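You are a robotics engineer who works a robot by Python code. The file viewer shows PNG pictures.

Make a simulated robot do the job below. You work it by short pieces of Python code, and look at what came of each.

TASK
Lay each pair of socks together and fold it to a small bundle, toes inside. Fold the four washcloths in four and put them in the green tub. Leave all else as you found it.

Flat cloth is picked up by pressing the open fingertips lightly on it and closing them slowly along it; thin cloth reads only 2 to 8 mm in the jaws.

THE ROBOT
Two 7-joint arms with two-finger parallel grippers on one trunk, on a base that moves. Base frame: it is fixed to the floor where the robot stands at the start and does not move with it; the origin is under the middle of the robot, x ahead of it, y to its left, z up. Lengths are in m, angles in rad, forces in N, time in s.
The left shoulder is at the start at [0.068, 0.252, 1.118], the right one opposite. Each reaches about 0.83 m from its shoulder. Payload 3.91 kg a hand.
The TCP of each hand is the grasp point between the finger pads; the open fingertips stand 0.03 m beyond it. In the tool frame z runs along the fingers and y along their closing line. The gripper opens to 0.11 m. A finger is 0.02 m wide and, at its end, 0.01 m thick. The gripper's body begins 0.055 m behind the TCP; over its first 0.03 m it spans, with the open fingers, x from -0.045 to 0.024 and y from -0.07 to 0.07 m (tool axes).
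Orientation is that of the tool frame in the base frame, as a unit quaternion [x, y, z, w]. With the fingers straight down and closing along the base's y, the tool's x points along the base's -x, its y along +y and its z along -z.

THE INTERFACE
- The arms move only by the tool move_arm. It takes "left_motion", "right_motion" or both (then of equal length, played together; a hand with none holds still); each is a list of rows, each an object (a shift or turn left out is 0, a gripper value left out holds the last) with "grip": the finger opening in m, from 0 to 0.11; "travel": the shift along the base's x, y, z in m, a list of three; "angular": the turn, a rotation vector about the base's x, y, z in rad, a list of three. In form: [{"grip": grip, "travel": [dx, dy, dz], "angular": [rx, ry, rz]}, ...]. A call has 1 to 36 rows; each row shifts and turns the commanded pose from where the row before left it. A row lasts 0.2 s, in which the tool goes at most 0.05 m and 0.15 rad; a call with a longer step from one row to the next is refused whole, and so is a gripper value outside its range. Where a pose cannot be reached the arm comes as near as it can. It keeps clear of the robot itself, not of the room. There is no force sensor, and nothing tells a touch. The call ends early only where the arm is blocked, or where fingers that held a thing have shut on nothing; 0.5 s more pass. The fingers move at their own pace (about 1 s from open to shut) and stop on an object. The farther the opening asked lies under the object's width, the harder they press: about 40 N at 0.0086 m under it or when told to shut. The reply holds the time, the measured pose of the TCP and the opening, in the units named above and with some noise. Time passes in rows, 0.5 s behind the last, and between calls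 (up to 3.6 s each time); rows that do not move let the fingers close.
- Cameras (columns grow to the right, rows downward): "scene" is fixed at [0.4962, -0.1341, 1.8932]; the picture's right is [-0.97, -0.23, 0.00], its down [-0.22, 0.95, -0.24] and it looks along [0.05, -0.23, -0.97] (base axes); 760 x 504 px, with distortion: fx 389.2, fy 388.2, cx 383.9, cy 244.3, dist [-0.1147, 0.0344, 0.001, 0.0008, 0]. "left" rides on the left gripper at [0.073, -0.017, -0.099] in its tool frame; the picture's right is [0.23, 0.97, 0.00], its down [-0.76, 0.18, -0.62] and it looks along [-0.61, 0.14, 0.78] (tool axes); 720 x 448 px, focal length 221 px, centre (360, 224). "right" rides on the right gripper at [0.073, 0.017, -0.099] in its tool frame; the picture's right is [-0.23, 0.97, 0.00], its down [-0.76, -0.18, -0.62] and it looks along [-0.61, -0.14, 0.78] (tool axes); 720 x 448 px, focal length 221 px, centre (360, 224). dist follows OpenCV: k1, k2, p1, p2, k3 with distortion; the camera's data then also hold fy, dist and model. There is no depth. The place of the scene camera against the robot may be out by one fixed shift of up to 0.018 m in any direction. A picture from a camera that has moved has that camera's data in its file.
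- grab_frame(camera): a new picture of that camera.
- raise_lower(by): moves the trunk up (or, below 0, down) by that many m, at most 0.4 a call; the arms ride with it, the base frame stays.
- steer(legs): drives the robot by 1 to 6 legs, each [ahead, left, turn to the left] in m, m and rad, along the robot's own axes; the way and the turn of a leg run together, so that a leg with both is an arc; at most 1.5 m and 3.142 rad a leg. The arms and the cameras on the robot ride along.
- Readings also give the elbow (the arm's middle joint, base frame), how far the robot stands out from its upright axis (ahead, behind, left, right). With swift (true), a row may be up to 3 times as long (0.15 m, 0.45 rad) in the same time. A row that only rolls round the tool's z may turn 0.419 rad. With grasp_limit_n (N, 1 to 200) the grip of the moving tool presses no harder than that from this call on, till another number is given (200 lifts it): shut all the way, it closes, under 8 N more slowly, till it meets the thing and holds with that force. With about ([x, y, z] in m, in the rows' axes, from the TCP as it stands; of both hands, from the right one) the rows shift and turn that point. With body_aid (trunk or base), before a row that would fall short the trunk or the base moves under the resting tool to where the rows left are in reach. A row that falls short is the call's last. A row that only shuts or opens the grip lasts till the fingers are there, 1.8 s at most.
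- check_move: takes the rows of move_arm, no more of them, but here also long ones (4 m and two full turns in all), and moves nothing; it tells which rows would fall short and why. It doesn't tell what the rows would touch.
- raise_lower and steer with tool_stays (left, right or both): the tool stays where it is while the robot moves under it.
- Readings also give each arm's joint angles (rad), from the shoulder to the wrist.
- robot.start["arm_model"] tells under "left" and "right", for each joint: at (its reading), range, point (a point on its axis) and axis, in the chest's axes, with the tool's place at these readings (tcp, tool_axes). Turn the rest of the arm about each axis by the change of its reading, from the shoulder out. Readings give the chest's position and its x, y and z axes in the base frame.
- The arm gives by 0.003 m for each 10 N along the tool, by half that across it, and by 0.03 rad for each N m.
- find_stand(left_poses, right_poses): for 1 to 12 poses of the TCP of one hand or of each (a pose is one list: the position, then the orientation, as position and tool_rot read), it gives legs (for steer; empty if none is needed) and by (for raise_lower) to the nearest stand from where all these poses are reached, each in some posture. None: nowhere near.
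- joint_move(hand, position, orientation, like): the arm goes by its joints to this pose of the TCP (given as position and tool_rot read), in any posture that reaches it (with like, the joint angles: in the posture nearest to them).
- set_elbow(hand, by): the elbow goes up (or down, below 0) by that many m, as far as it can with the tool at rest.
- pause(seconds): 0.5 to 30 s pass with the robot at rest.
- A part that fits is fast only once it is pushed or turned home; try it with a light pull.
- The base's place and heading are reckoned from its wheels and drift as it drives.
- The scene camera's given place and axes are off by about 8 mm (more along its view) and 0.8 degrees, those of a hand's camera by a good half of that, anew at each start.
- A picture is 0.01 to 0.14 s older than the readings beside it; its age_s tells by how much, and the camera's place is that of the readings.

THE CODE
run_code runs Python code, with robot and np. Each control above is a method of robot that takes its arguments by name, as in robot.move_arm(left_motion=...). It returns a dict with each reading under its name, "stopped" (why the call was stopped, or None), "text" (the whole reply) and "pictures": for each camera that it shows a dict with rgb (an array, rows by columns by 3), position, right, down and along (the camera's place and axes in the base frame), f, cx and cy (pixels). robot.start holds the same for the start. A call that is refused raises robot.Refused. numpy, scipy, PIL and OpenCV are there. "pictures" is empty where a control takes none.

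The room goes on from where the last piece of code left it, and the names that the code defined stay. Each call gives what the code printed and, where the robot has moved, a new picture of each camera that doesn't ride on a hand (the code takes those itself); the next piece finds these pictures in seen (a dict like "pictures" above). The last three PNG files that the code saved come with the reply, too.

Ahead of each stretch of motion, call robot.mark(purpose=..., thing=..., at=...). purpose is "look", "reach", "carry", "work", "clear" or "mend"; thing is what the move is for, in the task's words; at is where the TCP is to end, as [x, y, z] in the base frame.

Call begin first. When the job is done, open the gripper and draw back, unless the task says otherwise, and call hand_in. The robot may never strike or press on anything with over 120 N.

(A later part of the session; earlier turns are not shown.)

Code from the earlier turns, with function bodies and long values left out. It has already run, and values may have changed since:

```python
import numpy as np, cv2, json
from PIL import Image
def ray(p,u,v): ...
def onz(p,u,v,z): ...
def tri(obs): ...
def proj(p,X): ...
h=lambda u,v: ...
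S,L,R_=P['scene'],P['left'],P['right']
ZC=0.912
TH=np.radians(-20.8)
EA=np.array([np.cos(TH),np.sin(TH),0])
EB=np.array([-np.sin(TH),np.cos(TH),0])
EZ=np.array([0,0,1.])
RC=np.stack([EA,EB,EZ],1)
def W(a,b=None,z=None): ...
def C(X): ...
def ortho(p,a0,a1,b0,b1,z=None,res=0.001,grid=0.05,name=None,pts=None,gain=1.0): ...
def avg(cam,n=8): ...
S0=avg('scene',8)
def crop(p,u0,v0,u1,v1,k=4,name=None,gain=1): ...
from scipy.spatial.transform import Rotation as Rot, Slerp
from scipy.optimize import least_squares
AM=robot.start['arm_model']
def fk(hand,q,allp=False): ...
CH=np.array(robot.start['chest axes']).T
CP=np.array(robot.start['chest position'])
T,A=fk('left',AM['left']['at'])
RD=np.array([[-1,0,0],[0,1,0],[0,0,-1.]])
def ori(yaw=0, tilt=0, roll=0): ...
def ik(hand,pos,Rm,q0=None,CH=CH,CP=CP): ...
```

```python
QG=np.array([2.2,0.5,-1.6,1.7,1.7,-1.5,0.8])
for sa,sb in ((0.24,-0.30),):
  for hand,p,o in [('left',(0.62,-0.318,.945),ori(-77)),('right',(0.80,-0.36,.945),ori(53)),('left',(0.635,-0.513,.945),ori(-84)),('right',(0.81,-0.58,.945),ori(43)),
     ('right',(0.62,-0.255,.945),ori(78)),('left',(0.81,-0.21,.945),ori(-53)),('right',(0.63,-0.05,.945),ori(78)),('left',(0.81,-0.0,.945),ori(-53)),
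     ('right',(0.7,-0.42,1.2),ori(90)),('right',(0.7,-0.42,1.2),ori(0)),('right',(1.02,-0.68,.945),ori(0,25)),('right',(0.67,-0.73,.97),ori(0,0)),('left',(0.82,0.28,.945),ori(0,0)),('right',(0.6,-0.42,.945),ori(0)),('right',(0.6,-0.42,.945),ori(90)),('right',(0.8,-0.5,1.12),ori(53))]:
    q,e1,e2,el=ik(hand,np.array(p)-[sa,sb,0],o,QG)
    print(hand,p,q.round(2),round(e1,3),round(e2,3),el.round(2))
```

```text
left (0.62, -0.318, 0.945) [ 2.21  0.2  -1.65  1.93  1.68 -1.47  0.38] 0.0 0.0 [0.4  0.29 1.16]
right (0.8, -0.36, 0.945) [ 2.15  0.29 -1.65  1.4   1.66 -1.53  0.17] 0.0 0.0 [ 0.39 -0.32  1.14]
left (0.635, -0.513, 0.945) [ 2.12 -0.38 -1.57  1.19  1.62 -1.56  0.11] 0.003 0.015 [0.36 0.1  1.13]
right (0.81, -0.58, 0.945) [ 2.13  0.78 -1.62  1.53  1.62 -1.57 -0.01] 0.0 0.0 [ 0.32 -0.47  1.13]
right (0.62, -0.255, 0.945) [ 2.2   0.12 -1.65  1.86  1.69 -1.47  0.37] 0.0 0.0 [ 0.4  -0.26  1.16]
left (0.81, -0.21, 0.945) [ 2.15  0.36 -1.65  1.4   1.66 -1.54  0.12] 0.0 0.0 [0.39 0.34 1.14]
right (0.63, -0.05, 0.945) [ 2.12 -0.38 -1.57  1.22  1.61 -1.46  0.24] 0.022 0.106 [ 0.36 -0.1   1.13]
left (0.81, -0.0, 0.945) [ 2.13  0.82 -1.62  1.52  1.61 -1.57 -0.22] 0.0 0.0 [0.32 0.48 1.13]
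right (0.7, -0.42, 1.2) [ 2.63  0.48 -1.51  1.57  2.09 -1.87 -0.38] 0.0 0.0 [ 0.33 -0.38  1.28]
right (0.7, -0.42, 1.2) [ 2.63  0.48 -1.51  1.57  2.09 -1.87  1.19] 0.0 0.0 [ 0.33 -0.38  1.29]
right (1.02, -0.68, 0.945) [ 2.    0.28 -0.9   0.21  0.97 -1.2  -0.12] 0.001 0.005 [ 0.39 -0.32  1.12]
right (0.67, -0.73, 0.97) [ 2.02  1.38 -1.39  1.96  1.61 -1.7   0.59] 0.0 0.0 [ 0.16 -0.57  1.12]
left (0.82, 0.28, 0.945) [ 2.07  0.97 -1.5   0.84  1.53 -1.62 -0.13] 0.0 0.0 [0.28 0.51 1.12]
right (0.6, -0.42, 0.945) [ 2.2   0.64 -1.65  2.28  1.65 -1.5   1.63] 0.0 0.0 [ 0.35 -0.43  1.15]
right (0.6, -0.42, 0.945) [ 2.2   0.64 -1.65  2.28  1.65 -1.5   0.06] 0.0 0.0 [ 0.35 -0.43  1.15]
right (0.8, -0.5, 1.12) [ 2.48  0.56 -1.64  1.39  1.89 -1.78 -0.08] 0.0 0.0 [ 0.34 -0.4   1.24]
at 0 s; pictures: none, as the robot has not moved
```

```python
st={'r':robot.start};cmd={}
def meas(hand):
    r=st['r'];return C(r[hand+'_position']),RC.T@Rot.from_quat(r[hand+'_tool_rot']).as_matrix()
def sync(hands=('left','right')):
    for hd in hands: cmd[hd]=meas(hd)
def ypr(Rm):
    e=Rot.from_matrix(Rm@RD.T).as_euler('ZYX',degrees=True);return np.array([e[0],-e[1],e[2]]).round(1)
def rep(r=None):
    if r is not None: st['r']=r
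    r=st['r']
    print('t',r['t'],'stopped',r['stopped'])
    for hd in('left','right'):
        p,Rm=meas(hd)
        print(' ',hd,p,ypr(Rm),'w',r[hd+'_width'],'err',(p-cmd[hd][0]) if hd in cmd else '', 'q',np.round(r[hd+'_joint angles'],2))
def base():
    x,y,t=st['r']['robot x, y, heading'];return C([x,y,0])[:2],t-TH
def drive(a,b,dth=0.0,**kw):
    x,y,t=st['r']['robot x, y, heading'];d=W(a,b,0)[:2]-[x,y];th=TH+dth-t
    c,s=np.cos(t),np.sin(t);d=np.array([c*d[0]+s*d[1],-s*d[0]+c*d[1]])
    if abs(th)>1e-4:
        V=np.array([[np.sin(th),-(1-np.cos(th))],[1-np.cos(th),np.sin(th)]])/th;d=np.linalg.solve(V,d)
    r=robot.steer(legs=[[float(d[0]),float(d[1]),float(th)]],**kw);st['r']=r;sync();rep();print('base',base(),r['stands out']);return r
sa,sb=0.24,-0.38
tgt=np.array([0.80,-0.52,1.12])
rel=tgt-[sa,sb,0];Rm=ori(53)
q,e1,e2,el=ik('right',rel,Rm,QG);print(q,e1,el,C(rel))
robot.mark(purpose='reach',thing='red sock',at=W(tgt).tolist())
r=robot.joint_move(hand='right',position=rel.tolist(),orientation=Rot.from_matrix(Rm).as_quat().tolist(),like=q.tolist())
rep(r);print(r['stands out'])
```

```text
[ 2.4738  0.4273 -1.63    1.3334  1.9082 -1.7634  0.0028] 7.873630605767014e-06 [ 0.3577 -0.3628  1.2415] [0.5732 0.068  1.12  ]
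t 4.5 stopped None
  left [0.4105 0.1409 1.1407] [21.  -0.3 -0.1] w 0.11 err  q [ 2.55  0.18 -1.52  1.54  2.05 -1.71  1.42]
  right [0.5737 0.0683 1.1202] [73.9 -0.1  0.1] w 0.11 err  q [ 2.53  0.42 -1.72  1.33  1.97 -1.71 -0.02]
[0.62, 0.3, 0.34, 0.44]
at 4 s; pictures: scene
```

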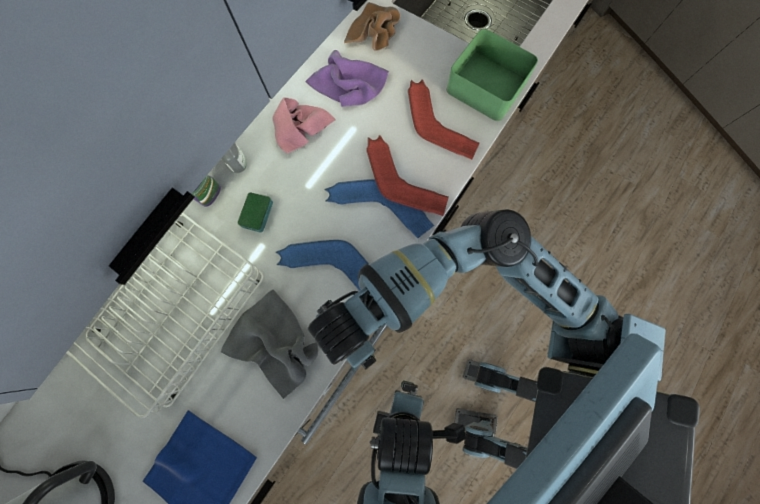

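```python
LOG=[]
def snap(cams=('left','right'),n=3):
    out={}
    for c in cams: out[c]=avg(c,n)
    out['r']=st['r'];LOG.append(out);return out
def show(o,cams=('left','right'),k=2):
    for c in cams: Image.fromarray(cv2.resize(o[c]['rgb'],None,fx=k,fy=k,interpolation=cv2.INTER_CUBIC)).save(c[0]+'.png')
o0=snap(('left','right','scene'))
robot.mark(purpose='reach',thing='red sock',at=W(0.80,-0.52,1.12).tolist())
drive(0.24,-0.38)
o=snap(('left','right','scene'));show(o)
```

```text
t 8.5 stopped None
  left [ 0.6699 -0.4009  1.1404] [ 0.1 -0.3 -0.1] w 0.11 err [0. 0. 0.] q [ 2.55  0.18 -1.52  1.54  2.05 -1.71  1.42]
  right [ 0.7958 -0.527   1.1198] [52.8 -0.   0.3] w 0.11 err [0. 0. 0.] q [ 2.53  0.42 -1.72  1.33  1.97 -1.71 -0.02]
base (array([ 0.2373, -0.3819]), np.float64(-0.0009715155851794388)) [0.62, 0.3, 0.34, 0.44]
at 8 s; pictures: scene, l.png, r.png
```

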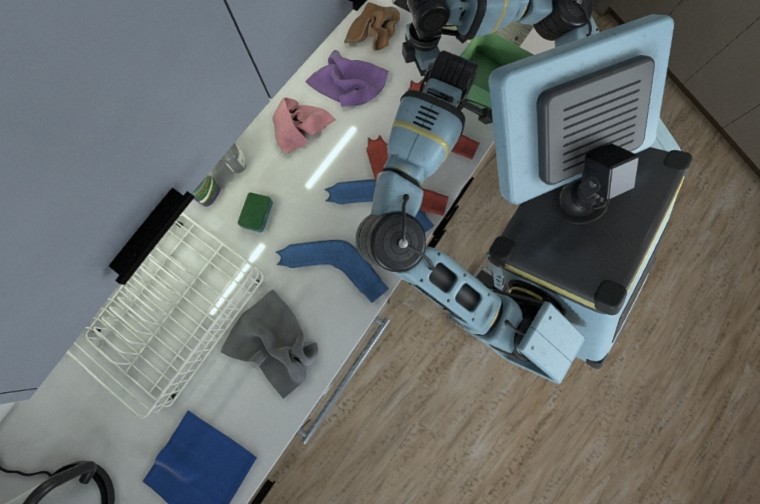

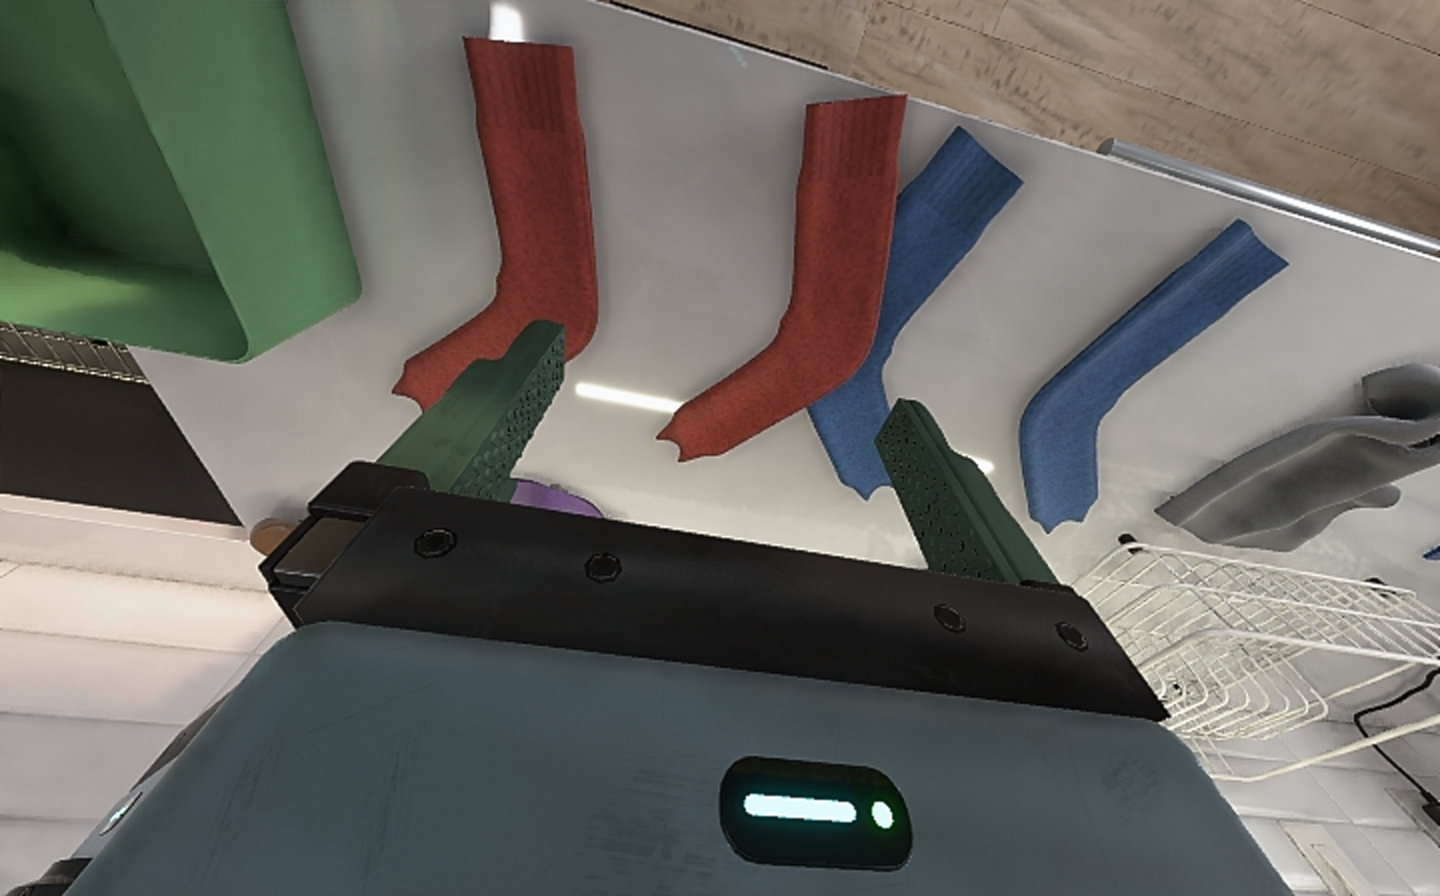

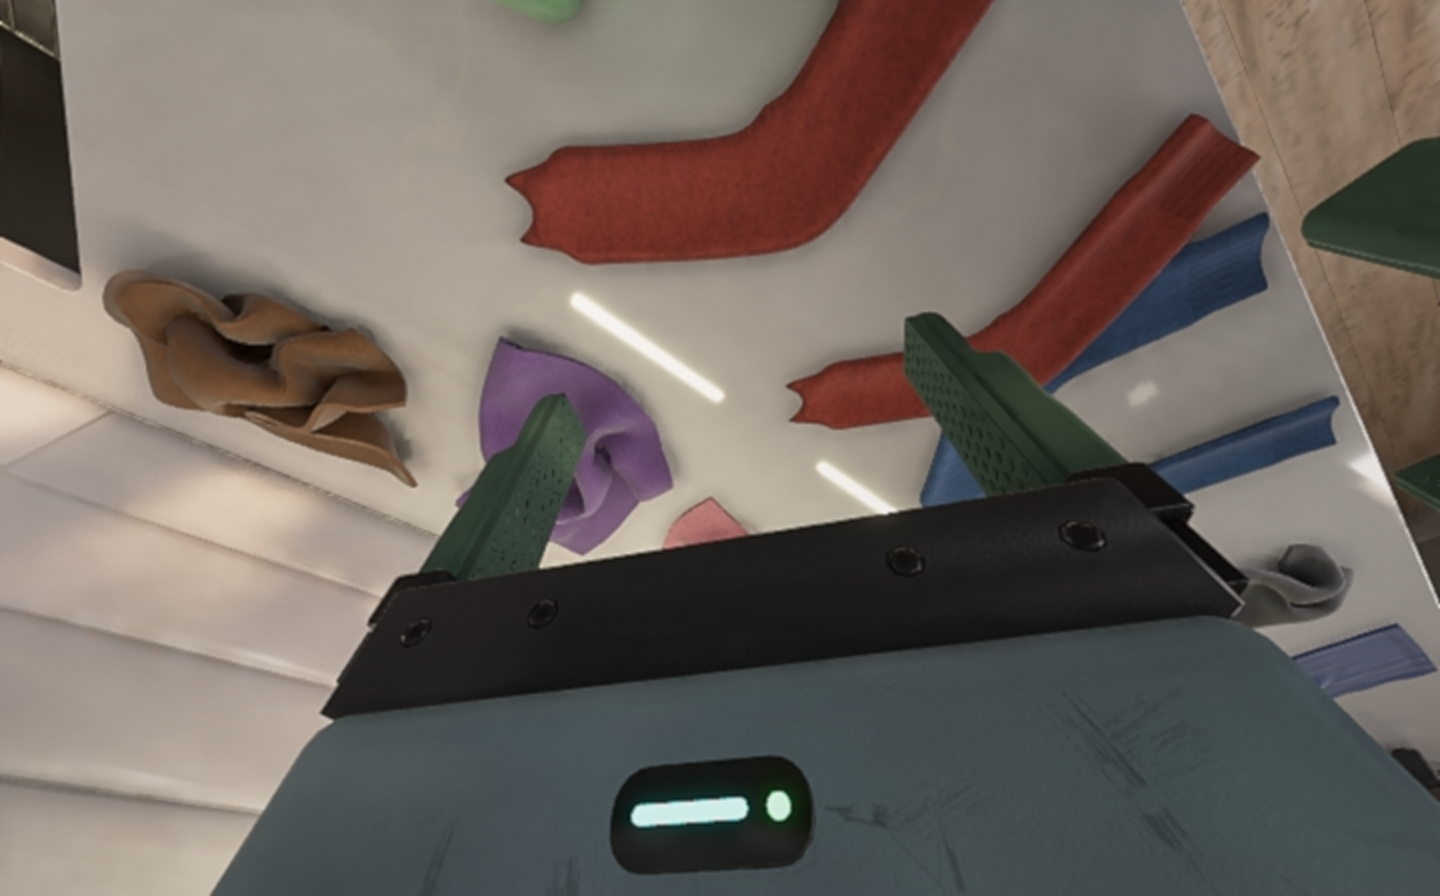

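```python
views={'S':S,'L0':L,'R0':R_,'L1':o['left'],'R1':o['right']}
OBS={'r1cR':dict(S=(958,286),R0=(371,385),L1=(464,38)),
'r1cL':dict(S=(946,318),R0=(451,380),L1=(572,47)),
'r2cR':dict(S=(896,393),R0=(645,396),L1=(807,105),R1=(1196,114)),
'r2cL':dict(S=(888,430),R0=(722,382),L1=(907,95),R1=(1260,157)),
'b1cR':dict(S=(867,451),R0=(775,396),L1=(960,126),R1=(1268,214)),
'b1cL':dict(S=(836,475),R0=(838,423),L0=(66,142),L1=(1024,182),R1=(1267,287)),
'b2cR':dict(S=(776,578),L0=(347,272),L1=(1240,219),R1=(1338,397)),
'b2cL':dict(S=(744,604),L0=(422,325),L1=(1289,264),R1=(1336,443)),
'r1tR':dict(S=(845,160),L1=(391,391),R1=(505,180)),
'r1tL':dict(S=(823,160),R1=(520,240)),
'r2tR':dict(S=(760,270),L1=(656,437),R1=(786,385)),
'r2tL':dict(S=(736,274),L1=(680,461),R1=(789,420)),
'b2tR':dict(S=(552,505),L1=(1047,533)),
'b2tL':dict(S=(553,529),L1=(1083,521)),
'pu1':dict(S=(777,143),R1=(501,338)),
'pu2':dict(S=(612,163),R1=(584,554)),
'pk1':dict(S=(670,238),R1=(711,498)),
'br1':dict(S=(689,84),R1=(415,485)),
'gr1':dict(S=(548,580),L1=(1154,512)),
'b1tR':dict(S=(650,378),L0=(166,458),L1=(866,500)),
'b1tL':dict(S=(651,403),L0=(198,455))}
def corr(p,x):
    # x: 3 shift + 3 rot in the camera's own axes
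    M=np.stack([p['right'],p['down'],p['along']],1);u,_,vt=np.linalg.svd(M);M=u@vt
    q=dict(p);q['position']=np.array(p['position'])+M@x[:3];M2=M@cv2.Rodrigues(np.array(x[3:6],float))[0]
    q['right'],q['down'],q['along']=M2.T;return q
def move_view(p,d,c):
    Rz=Rot.from_euler('z',d[2]).as_matrix();q=dict(p)
    q['position']=Rz@(p['position']-c)+c+[d[0],d[1],0]
    for k in('right','down','along'):q[k]=Rz@p[k]
    return q
names=list(OBS);X0=np.array([tri([(views[v],*h(*uv)) for v,uv in OBS[n].items()])[0] for n in names])
flat=[i for i,n in enumerate(names) if n[2:3]=='t' or n in('pu1','pu2','gr1')]
def build(x):
    V={'S':corr(S,x[0:6]),'L1':corr(views['L1'],x[6:12]),'R1':corr(views['R1'],x[12:18])}
    V['L0']=move_view(corr(L,x[6:12]),x[18:21],np.zeros(3));V['R0']=move_view(corr(R_,x[12:18]),x[18:21],np.zeros(3))
    V['R0']['position']=V['R0']['position']+x[21:24]
    return V
sig=np.r_[[.012]*3,[.012]*3,[.003]*3,[.006]*3,[.003]*3,[.006]*3,.01,.01,.01,[.003]*3]
def res(x):
    V=build(x);X=x[25:].reshape(-1,3);out=[]
    for i,n in enumerate(names):
        for v,uv in OBS[n].items(): out+=list((proj(V[v],X[i])-h(*uv))/0.6)
    out+=list(x[:24]/sig);out+=list((X[flat,2]-x[24])/0.002)
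    return np.array(out)
sol=least_squares(res,np.r_[np.zeros(24),0.912,X0.ravel()],loss='soft_l1',x_scale=0.01)
x=sol.x;print('scene',x[:6],'\nleft',x[6:12],'\nright',x[12:18],'\nodo',x[18:24],'z',x[24],np.sqrt(np.mean(sol.fun**2)))
PT={n:C(v) for n,v in zip(names,x[25:].reshape(-1,3))}
for n in names:print(n,PT[n])
CORR={'scene':x[:6].copy(),'left':x[6:12].copy(),'right':x[12:18].copy()}
```

```text
scene [ 0.0099 -0.0055 -0.0047  0.0069 -0.0052 -0.0151] 
left [ 0.0003 -0.0012 -0.003   0.0054 -0.0016 -0.0129] 
right [-0.0022 -0.0004  0.0015 -0.0041 -0.0071  0.0057] 
odo [-0.0033 -0.0032 -0.0004 -0.0015  0.0021  0.0006] z 0.9129253450097385 0.6742412753099473
r1cR [ 0.6002 -0.5638  0.9133]
r1cL [ 0.59   -0.5069  0.9126]
r2cR [ 0.5836 -0.3714  0.9181]
r2cL [ 0.5661 -0.3183  0.9162]
b1cR [ 0.5721 -0.2799  0.917 ]
b1cL [ 0.5873 -0.2274  0.9189]
b2cR [ 0.5743 -0.0748  0.9177]
b2cL [ 0.5877 -0.0209  0.9203]
r1tR [ 0.8504 -0.6501  0.9133]
r1tL [ 0.8766 -0.6296  0.913 ]
r2tR [ 0.8458 -0.422   0.9121]
r2tL [ 0.8688 -0.396   0.9122]
b2tR [0.8726 0.0159 0.9117]
b2tL [0.8489 0.0411 0.9117]
pu1 [ 0.9491 -0.6131  0.9136]
pu2 [ 1.1353 -0.4452  0.9134]
pk1 [ 0.9824 -0.3903  0.9125]
br1 [ 1.1142 -0.6151  0.9356]
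gr1 [0.8147 0.0975 0.9135]
b1tR [ 0.8733 -0.1993  0.9131]
b1tL [ 0.8493 -0.1719  0.9146]
at 8 s; pictures: none, as the robot has not moved
```

```python
ZC=0.914
def snap(cams=('left','right'),n=3):
    out={}
    for c in cams:
        p=avg(c,n);out[c+'_raw']=p;out[c]=corr(p,CORR[c])
    out['r']=st['r'];LOG.append(out);return out
S0c=corr(S0,CORR['scene'])
o=snap(('left','right'))
a=ortho(S0c,0.54,0.92,-0.70,0.1,res=0.0005,grid=0.05,name='o.png',z=0.916)
b=ortho(o['left'],0.54,0.92,-0.70,0.1,res=0.0005,grid=0.05,name='o2.png',z=0.916)
```

```text
at 8 s; pictures: o.png, o2.png
```

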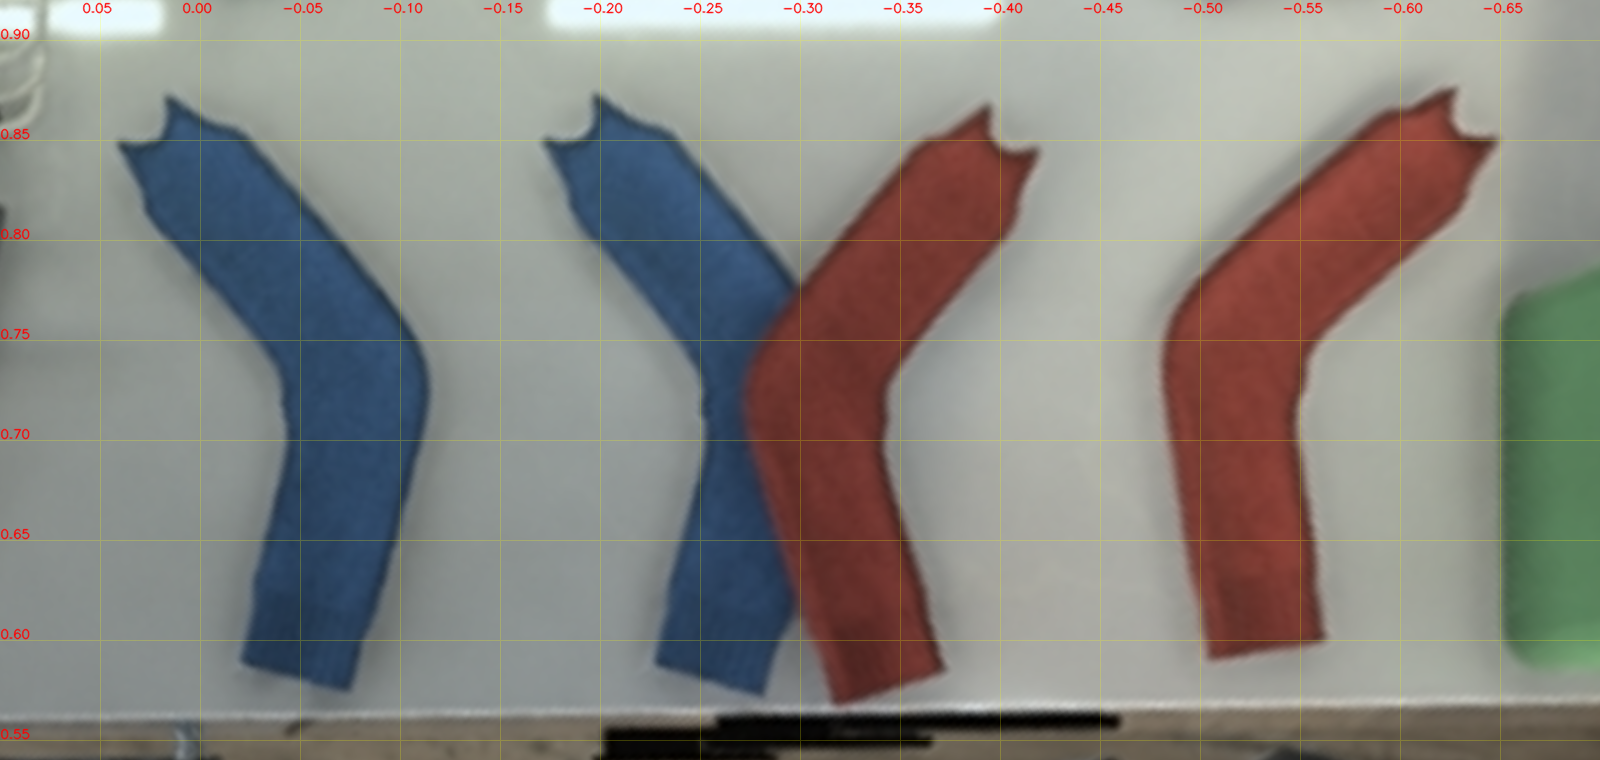

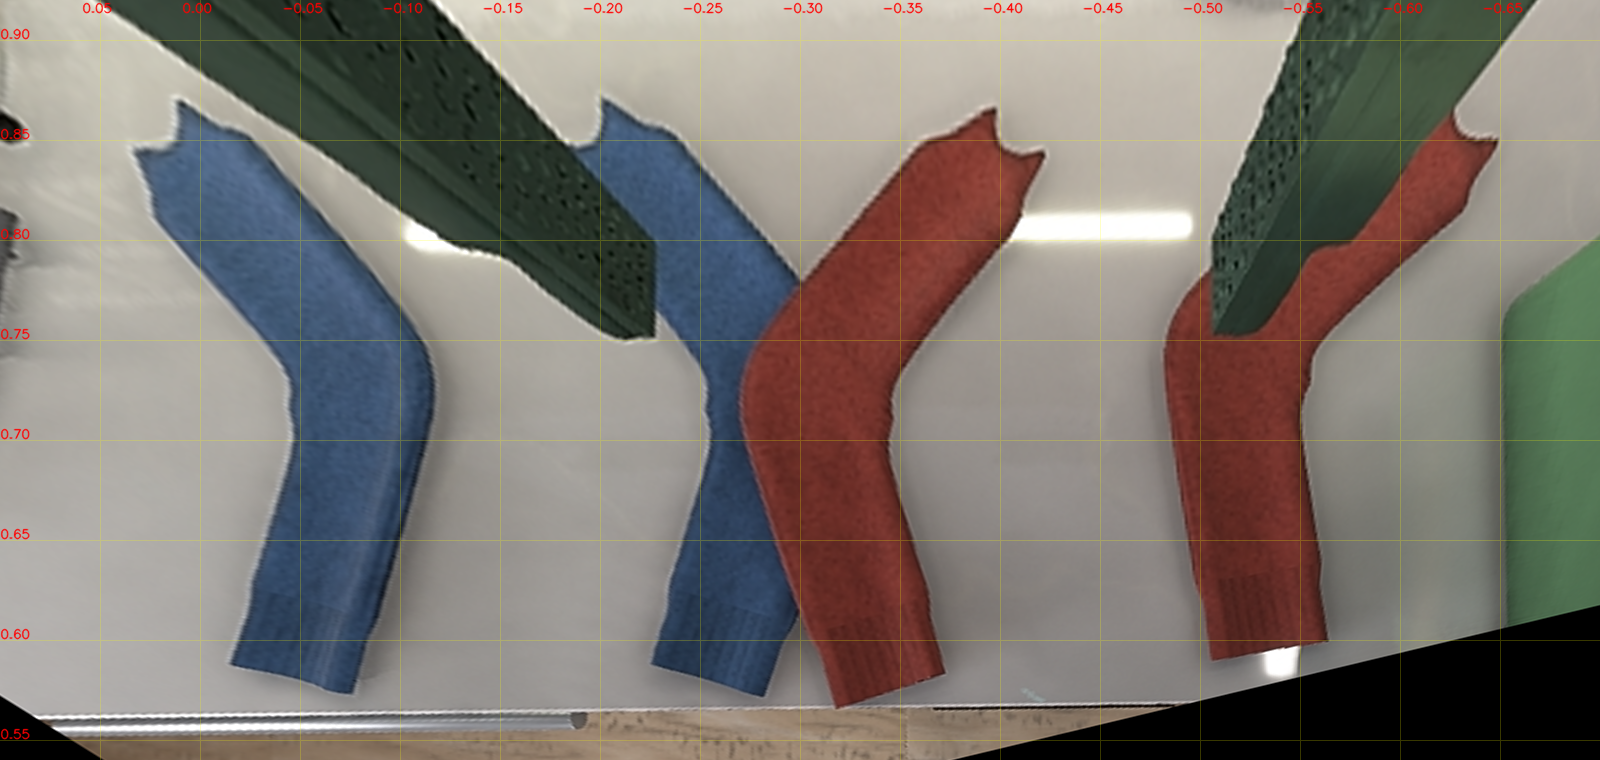

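```python
ims=[]
for z in (1.01,1.025,1.04):
    a=ortho(S0c,0.54,0.82,-0.86,-0.58,res=0.0007,grid=0.05,z=z);b=ortho(o['left'],0.54,0.82,-0.86,-0.58,res=0.0007,grid=0.05,z=z,gain=1.3)
    ims.append(np.vstack([a,b]))
Image.fromarray(np.hstack(ims)).save('o.png')
crop(o0['scene'],280,260,480,500,5,'a.png',1.5);
crop(LOG[1]['scene'],380,0,520,140,7,'b.png',1.5);
```

```text
at 8 s; pictures: o.png, a.png, b.png
```

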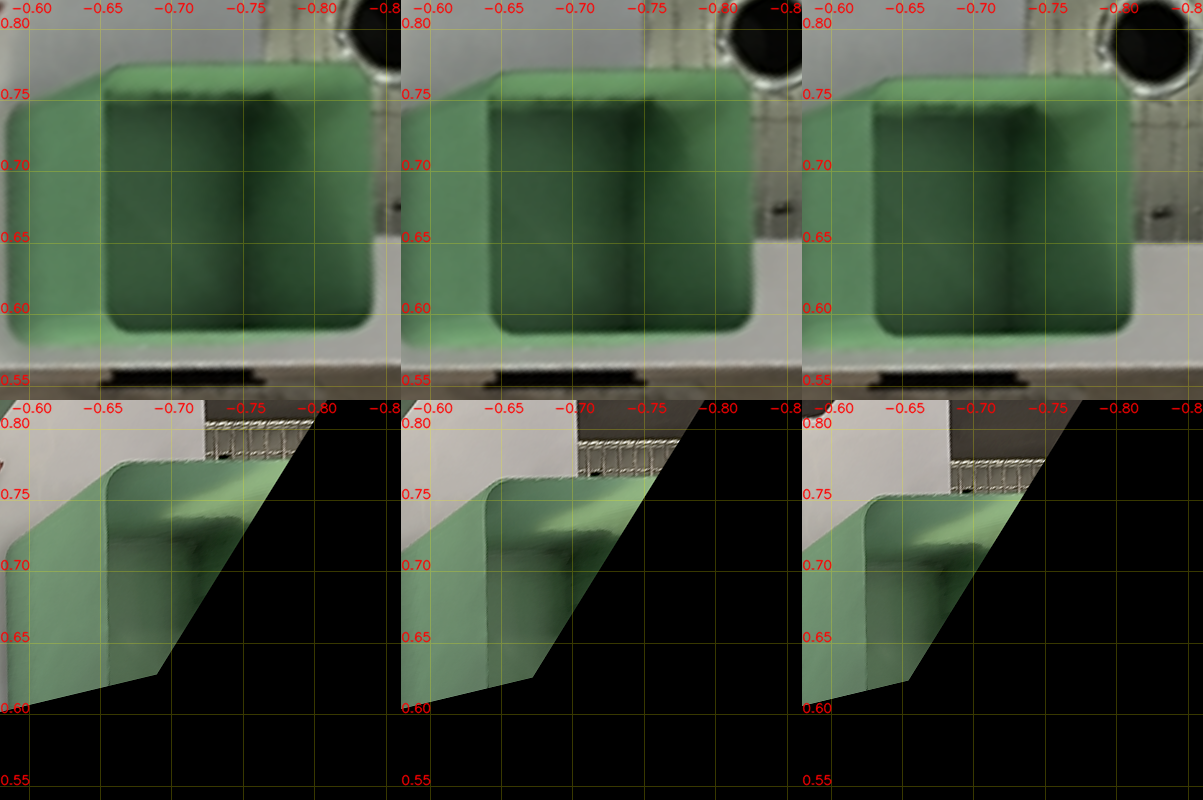

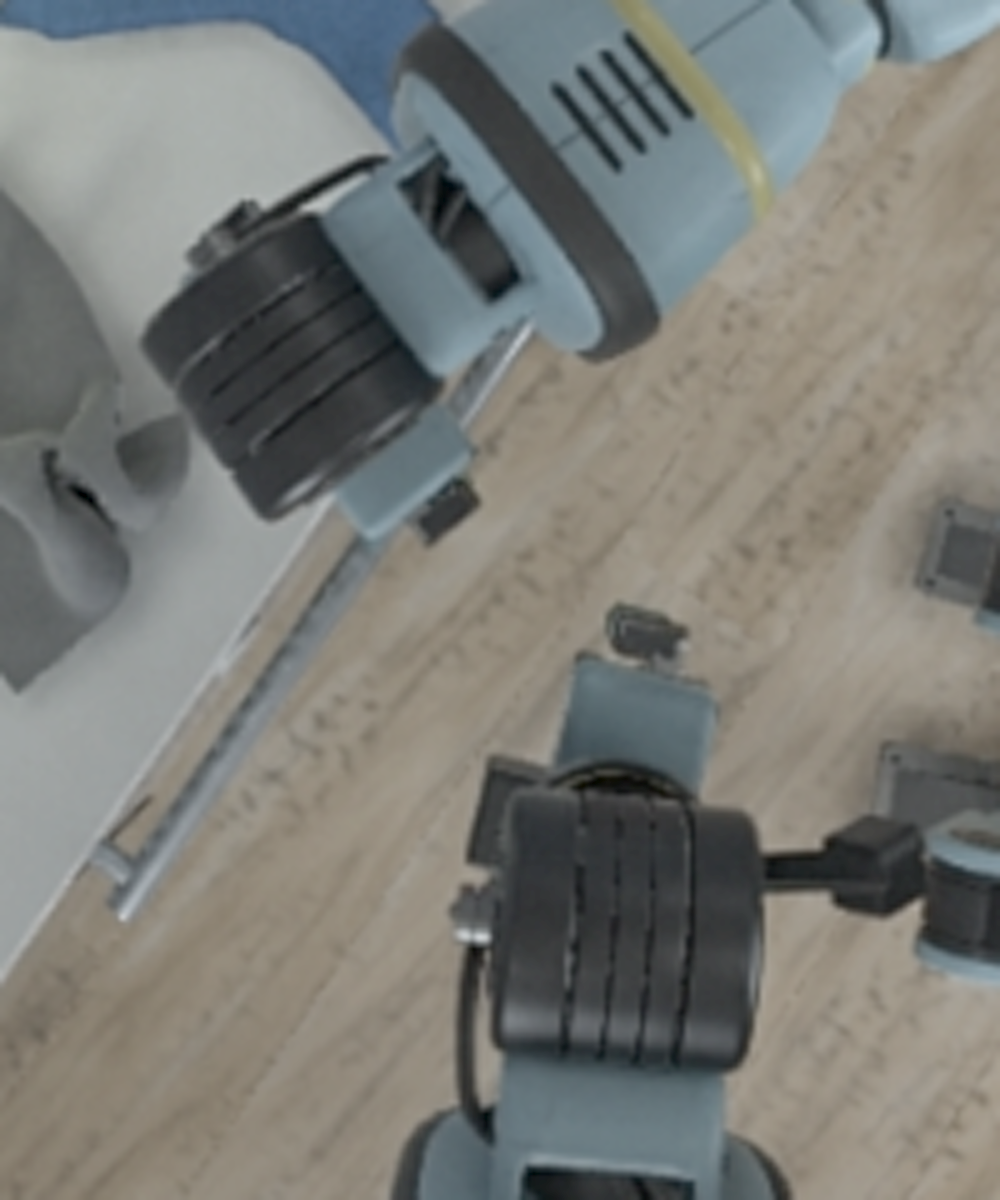

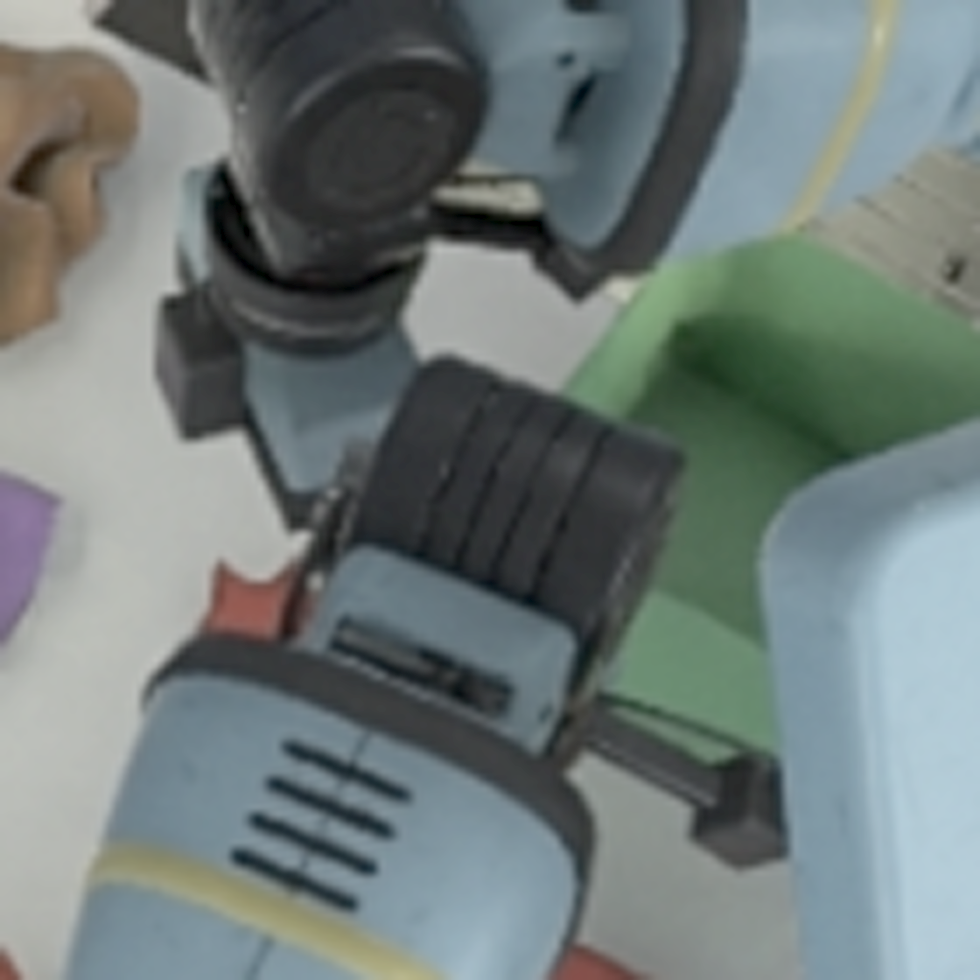

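```python
grip={'left':0.11,'right':0.11}
def wp(p=None,R=None,g=None,n=None): return dict(p=None if p is None else np.array(p,float),R=R,g=g,n=n)
def plan(left=None,right=None,v=0.04,w=0.13):
    H={k:x for k,x in(('left',left),('right',right)) if x is not None}
    N=len(next(iter(H.values())));assert all(len(x)==N for x in H.values())
    cur={k:[cmd[k][0].copy(),cmd[k][1].copy(),grip[k]] for k in H};rows={k:[] for k in H};poses={k:[] for k in H}
    for i in range(N):
        n=1;T={}
        for k in H:
            q=H[k][i];p=cur[k][0] if q['p'] is None else q['p'];Rm=cur[k][1] if q['R'] is None else q['R'];g=cur[k][2] if q['g'] is None else q['g']
            rv=Rot.from_matrix(Rm@cur[k][1].T).as_rotvec();T[k]=(p,Rm,g,rv)
            n=max(n,int(np.ceil(np.linalg.norm(p-cur[k][0])/v-1e-6)),int(np.ceil(np.linalg.norm(rv)/w-1e-6)),q['n'] or 1)
        for k in H:
            p,Rm,g,rv=T[k];p0,R0,g0=cur[k]
            for j in range(n):
                gg=g0+(g-g0)*(j+1)/n
                rows[k].append({'grip':float(np.clip(gg,0,0.11)),'travel':(RC@(p-p0)/n).tolist(),'angular':(RC@rv/n).tolist()})
                poses[k].append((p0+(p-p0)*(j+1)/n,Rot.from_rotvec(rv*(j+1)/n).as_matrix()@R0,gg))
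            cur[k]=[p,Rm,g]
    return rows,poses
def check(left=None,right=None,v=0.04,w=0.13):
    rows,poses=plan(left,right,v,w)
    r=robot.check_move(**{k+'_motion':x[:36] for k,x in rows.items()});print(len(next(iter(rows.values()))),'rows:',r['text'])
def go(left=None,right=None,v=0.04,w=0.13,quiet=False,**kw):
    rows,poses=plan(left,right,v,w);N=len(next(iter(rows.values())))
    for i in range(0,N,36):
        r=robot.move_arm(**{k+'_motion':x[i:i+36] for k,x in rows.items()},**kw);st['r']=r
        for k in rows:
            p,Rm,g=poses[k][min(i+36,N)-1];cmd[k]=(p,Rm);grip[k]=g
        if r['stopped']:
            print('STOPPED',r['text']);rep();sync();raise RuntimeError('stopped')
    if not quiet: rep()
    return r
def mark(purpose,thing,p): robot.mark(purpose=purpose,thing=thing,at=W(np.array(p,float)).tolist())
ZT=0.911+0.03  # TCP height with the fingertips on the counter
gl=np.array([0.623,-0.333]);gr=np.array([0.812,-0.370])
mark('reach','red sock',[*gl,ZT])
Lw=[wp([*gl,ZT+0.035],ori(-74.5),0.04)];Rw=[wp([*gr,ZT+0.035],ori(49),0.04)]
check(Lw,Rw)
r=go(Lw,Rw);print(r['text'])
o=snap();show(o)
```

```text
11 rows: every row is in reach
t 11.2 stopped None
  left [ 0.6225 -0.3308  0.977 ] [-74.8  -0.1  -0.2] w 0.0395 err [-0.0005  0.0022  0.001 ] q [ 2.22  0.43 -1.57  2.07  1.72 -1.57  0.34]
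  right [ 0.8112 -0.3692  0.9764] [49.  -0.2 -0.2] w 0.0401 err [-0.0008  0.0008  0.0004] q [ 2.29  0.03 -1.81  1.1   1.88 -1.48  0.18]
t: 11.2
left_position: [0.4645, -0.5303, 0.977]
left_tool_rot: [0.741, 0.672, -0.001, -0.002]
left_width: 0.0395
left_joint angles: [2.215, 0.428, -1.566, 2.07, 1.724, -1.566, 0.342]
left_elbow: [0.5691, -0.2401, 1.1651]
right_position: [0.6272, -0.6332, 0.9764]
right_tool_rot: [-0.244, 0.97, -0.002, -0.001]
right_width: 0.0401
right_joint angles: [2.293, 0.026, -1.806, 1.101, 1.876, -1.478, 0.175]
right_elbow: [0.369, -0.8, 1.186]
left joints allow a turn about the tool's z of: [3.316, -2.967]
right joints allow a turn about the tool's z of: [2.967, -3.142]
trunk travel left (down, up): [-0.383, 0.132]
robot x, y, heading: [0.0862, -0.441, -0.364]
stands out: [0.64, 0.3, 0.42, 0.31]
chest position: [0.131, -0.46, 1.1276]
chest axes: [[0.8211, -0.3162, -0.4752], [0.3594, 0.9332, 0.0], [0.4435, -0.1708, 0.8799]]
at 11 s; pictures: scene, l.png, r.png
```

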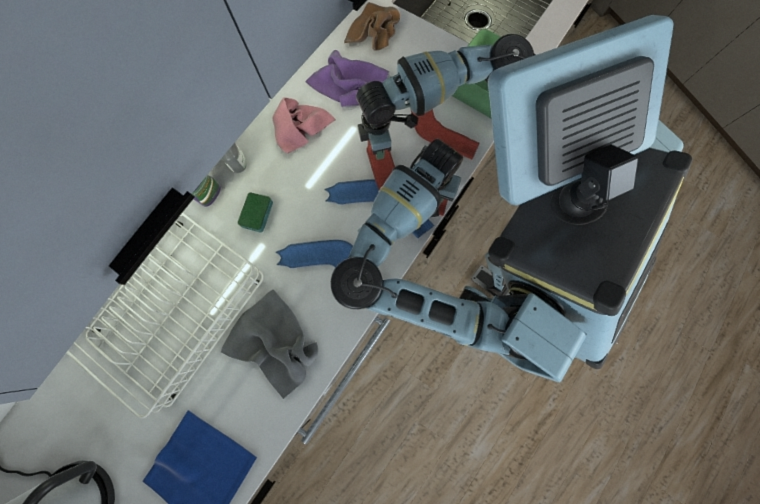

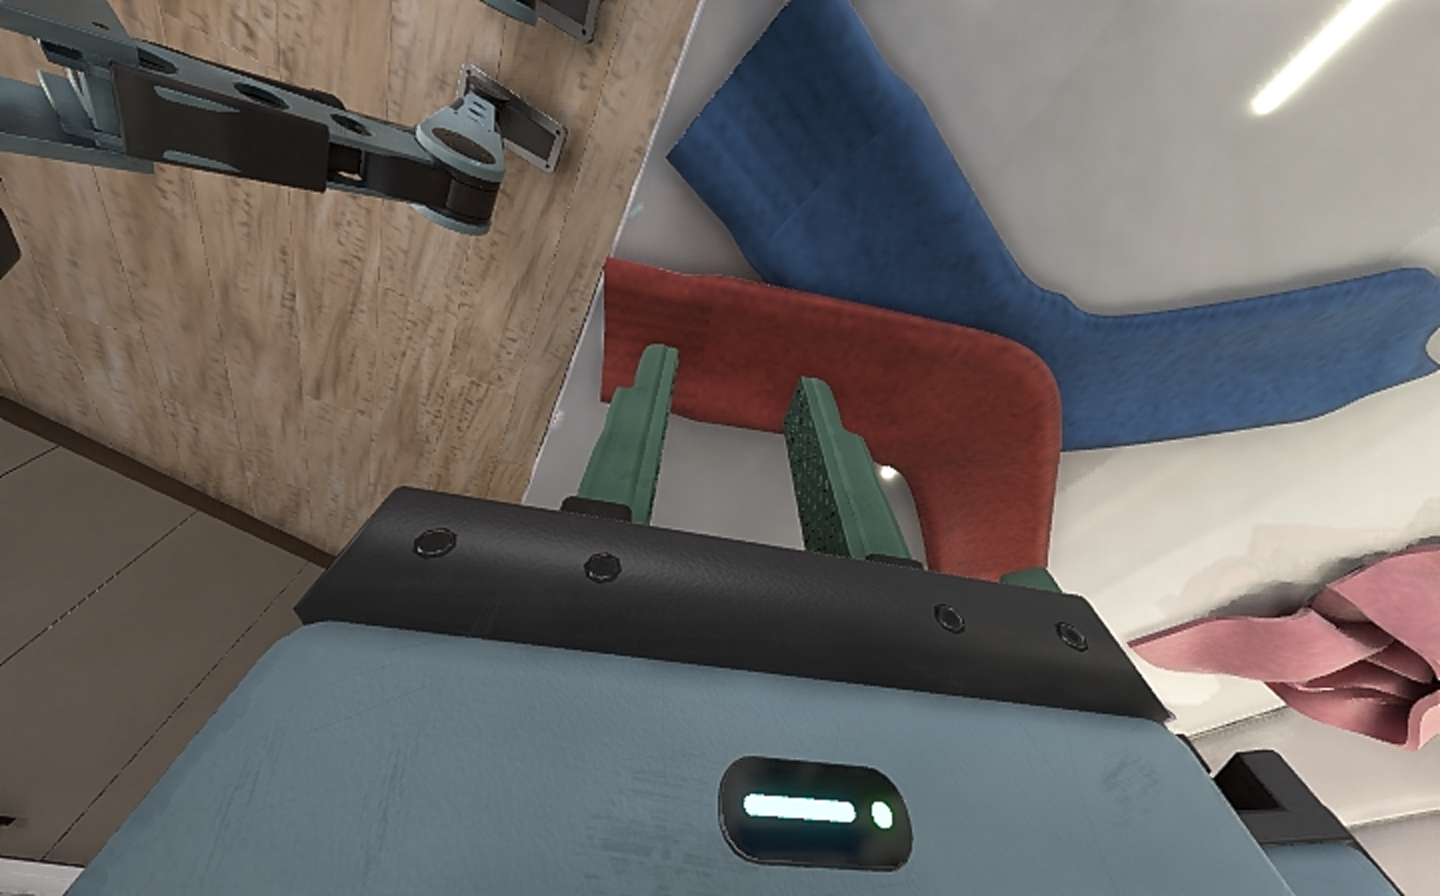

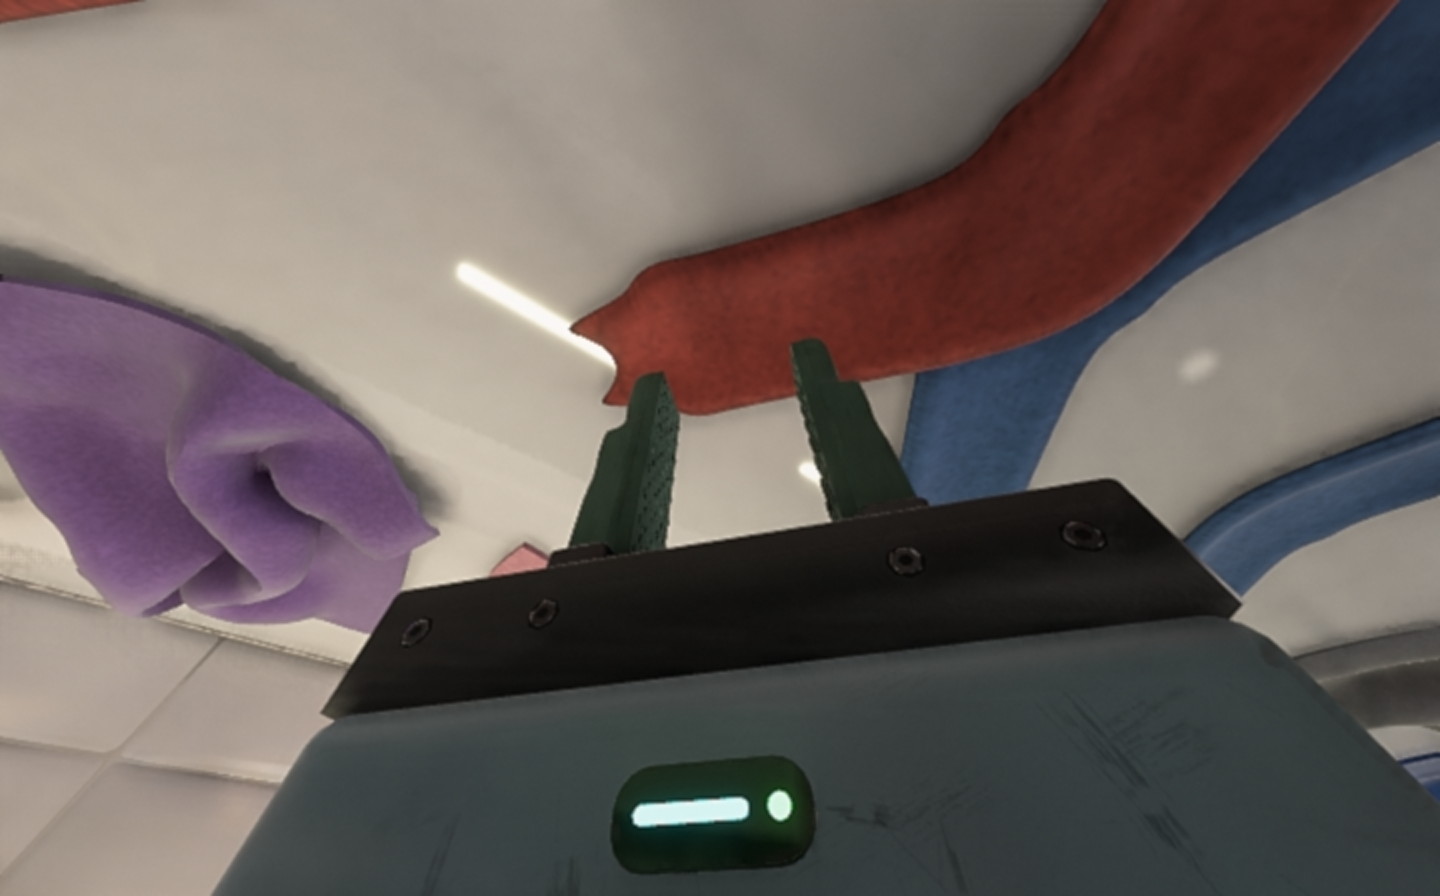

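```python
pv=LOG[-2]
print(C(tri([(o['left'],*h(607,258)),(pv['left'],*h(907,95)),(S0c,*h(888,430))])[0]),C(tri([(o['left'],*h(666,157)),(pv['left'],*h(960,126))])[0]))
print(C(tri([(o['right'],*h(569,329)),(pv['right'],*h(786,385)),(S0c,*h(760,270))])[0]),C(tri([(o['right'],*h(603,403)),(pv['right'],*h(789,420)),(S0c,*h(736,274))])[0]))
def tipsproj(o,hd):
    r=o['r'];p=np.array(r[hd+'_position']);Rm=Rot.from_quat(r[hd+'_tool_rot']).as_matrix();w=r[hd+'_width']/2
    return [(proj(o[hd],p+Rm@[x,y,0.03])*2+.5).round(0) for y in(-w,w) for x in(.01,-.01)]
print(tipsproj(o,'left'),tipsproj(o,'right'))
go([wp([*gl,ZT+0.01]),wp([*gl,ZT],n=2)],[wp([*gr,ZT+0.01]),wp([*gr,ZT],n=2)],v=0.02)
o=snap();show(o)
```

```text
[ 0.5676 -0.3189  0.9184] [ 0.5744 -0.2819  0.9201]
[ 0.8456 -0.4218  0.9107] [ 0.8687 -0.3962  0.9115]
[array([668., 353.]), array([658., 404.]), array([785., 379.]), array([767., 426.])] [array([661., 370.]), array([679., 419.]), array([784., 342.]), array([793., 396.])]
t 12.3 stopped None
  left [ 0.6219 -0.3318  0.9448] [-74.6  -0.1  -0.1] w 0.0395 err [-0.0011  0.0012  0.0038] q [ 2.15  0.42 -1.61  2.08  1.64 -1.53  0.35]
  right [ 0.8111 -0.3689  0.9446] [48.9  0.1 -0.1] w 0.0399 err [-0.0009  0.0011  0.0036] q [ 2.24  0.03 -1.82  1.11  1.83 -1.43  0.19]
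at 12 s; pictures: scene, l.png, r.png
```

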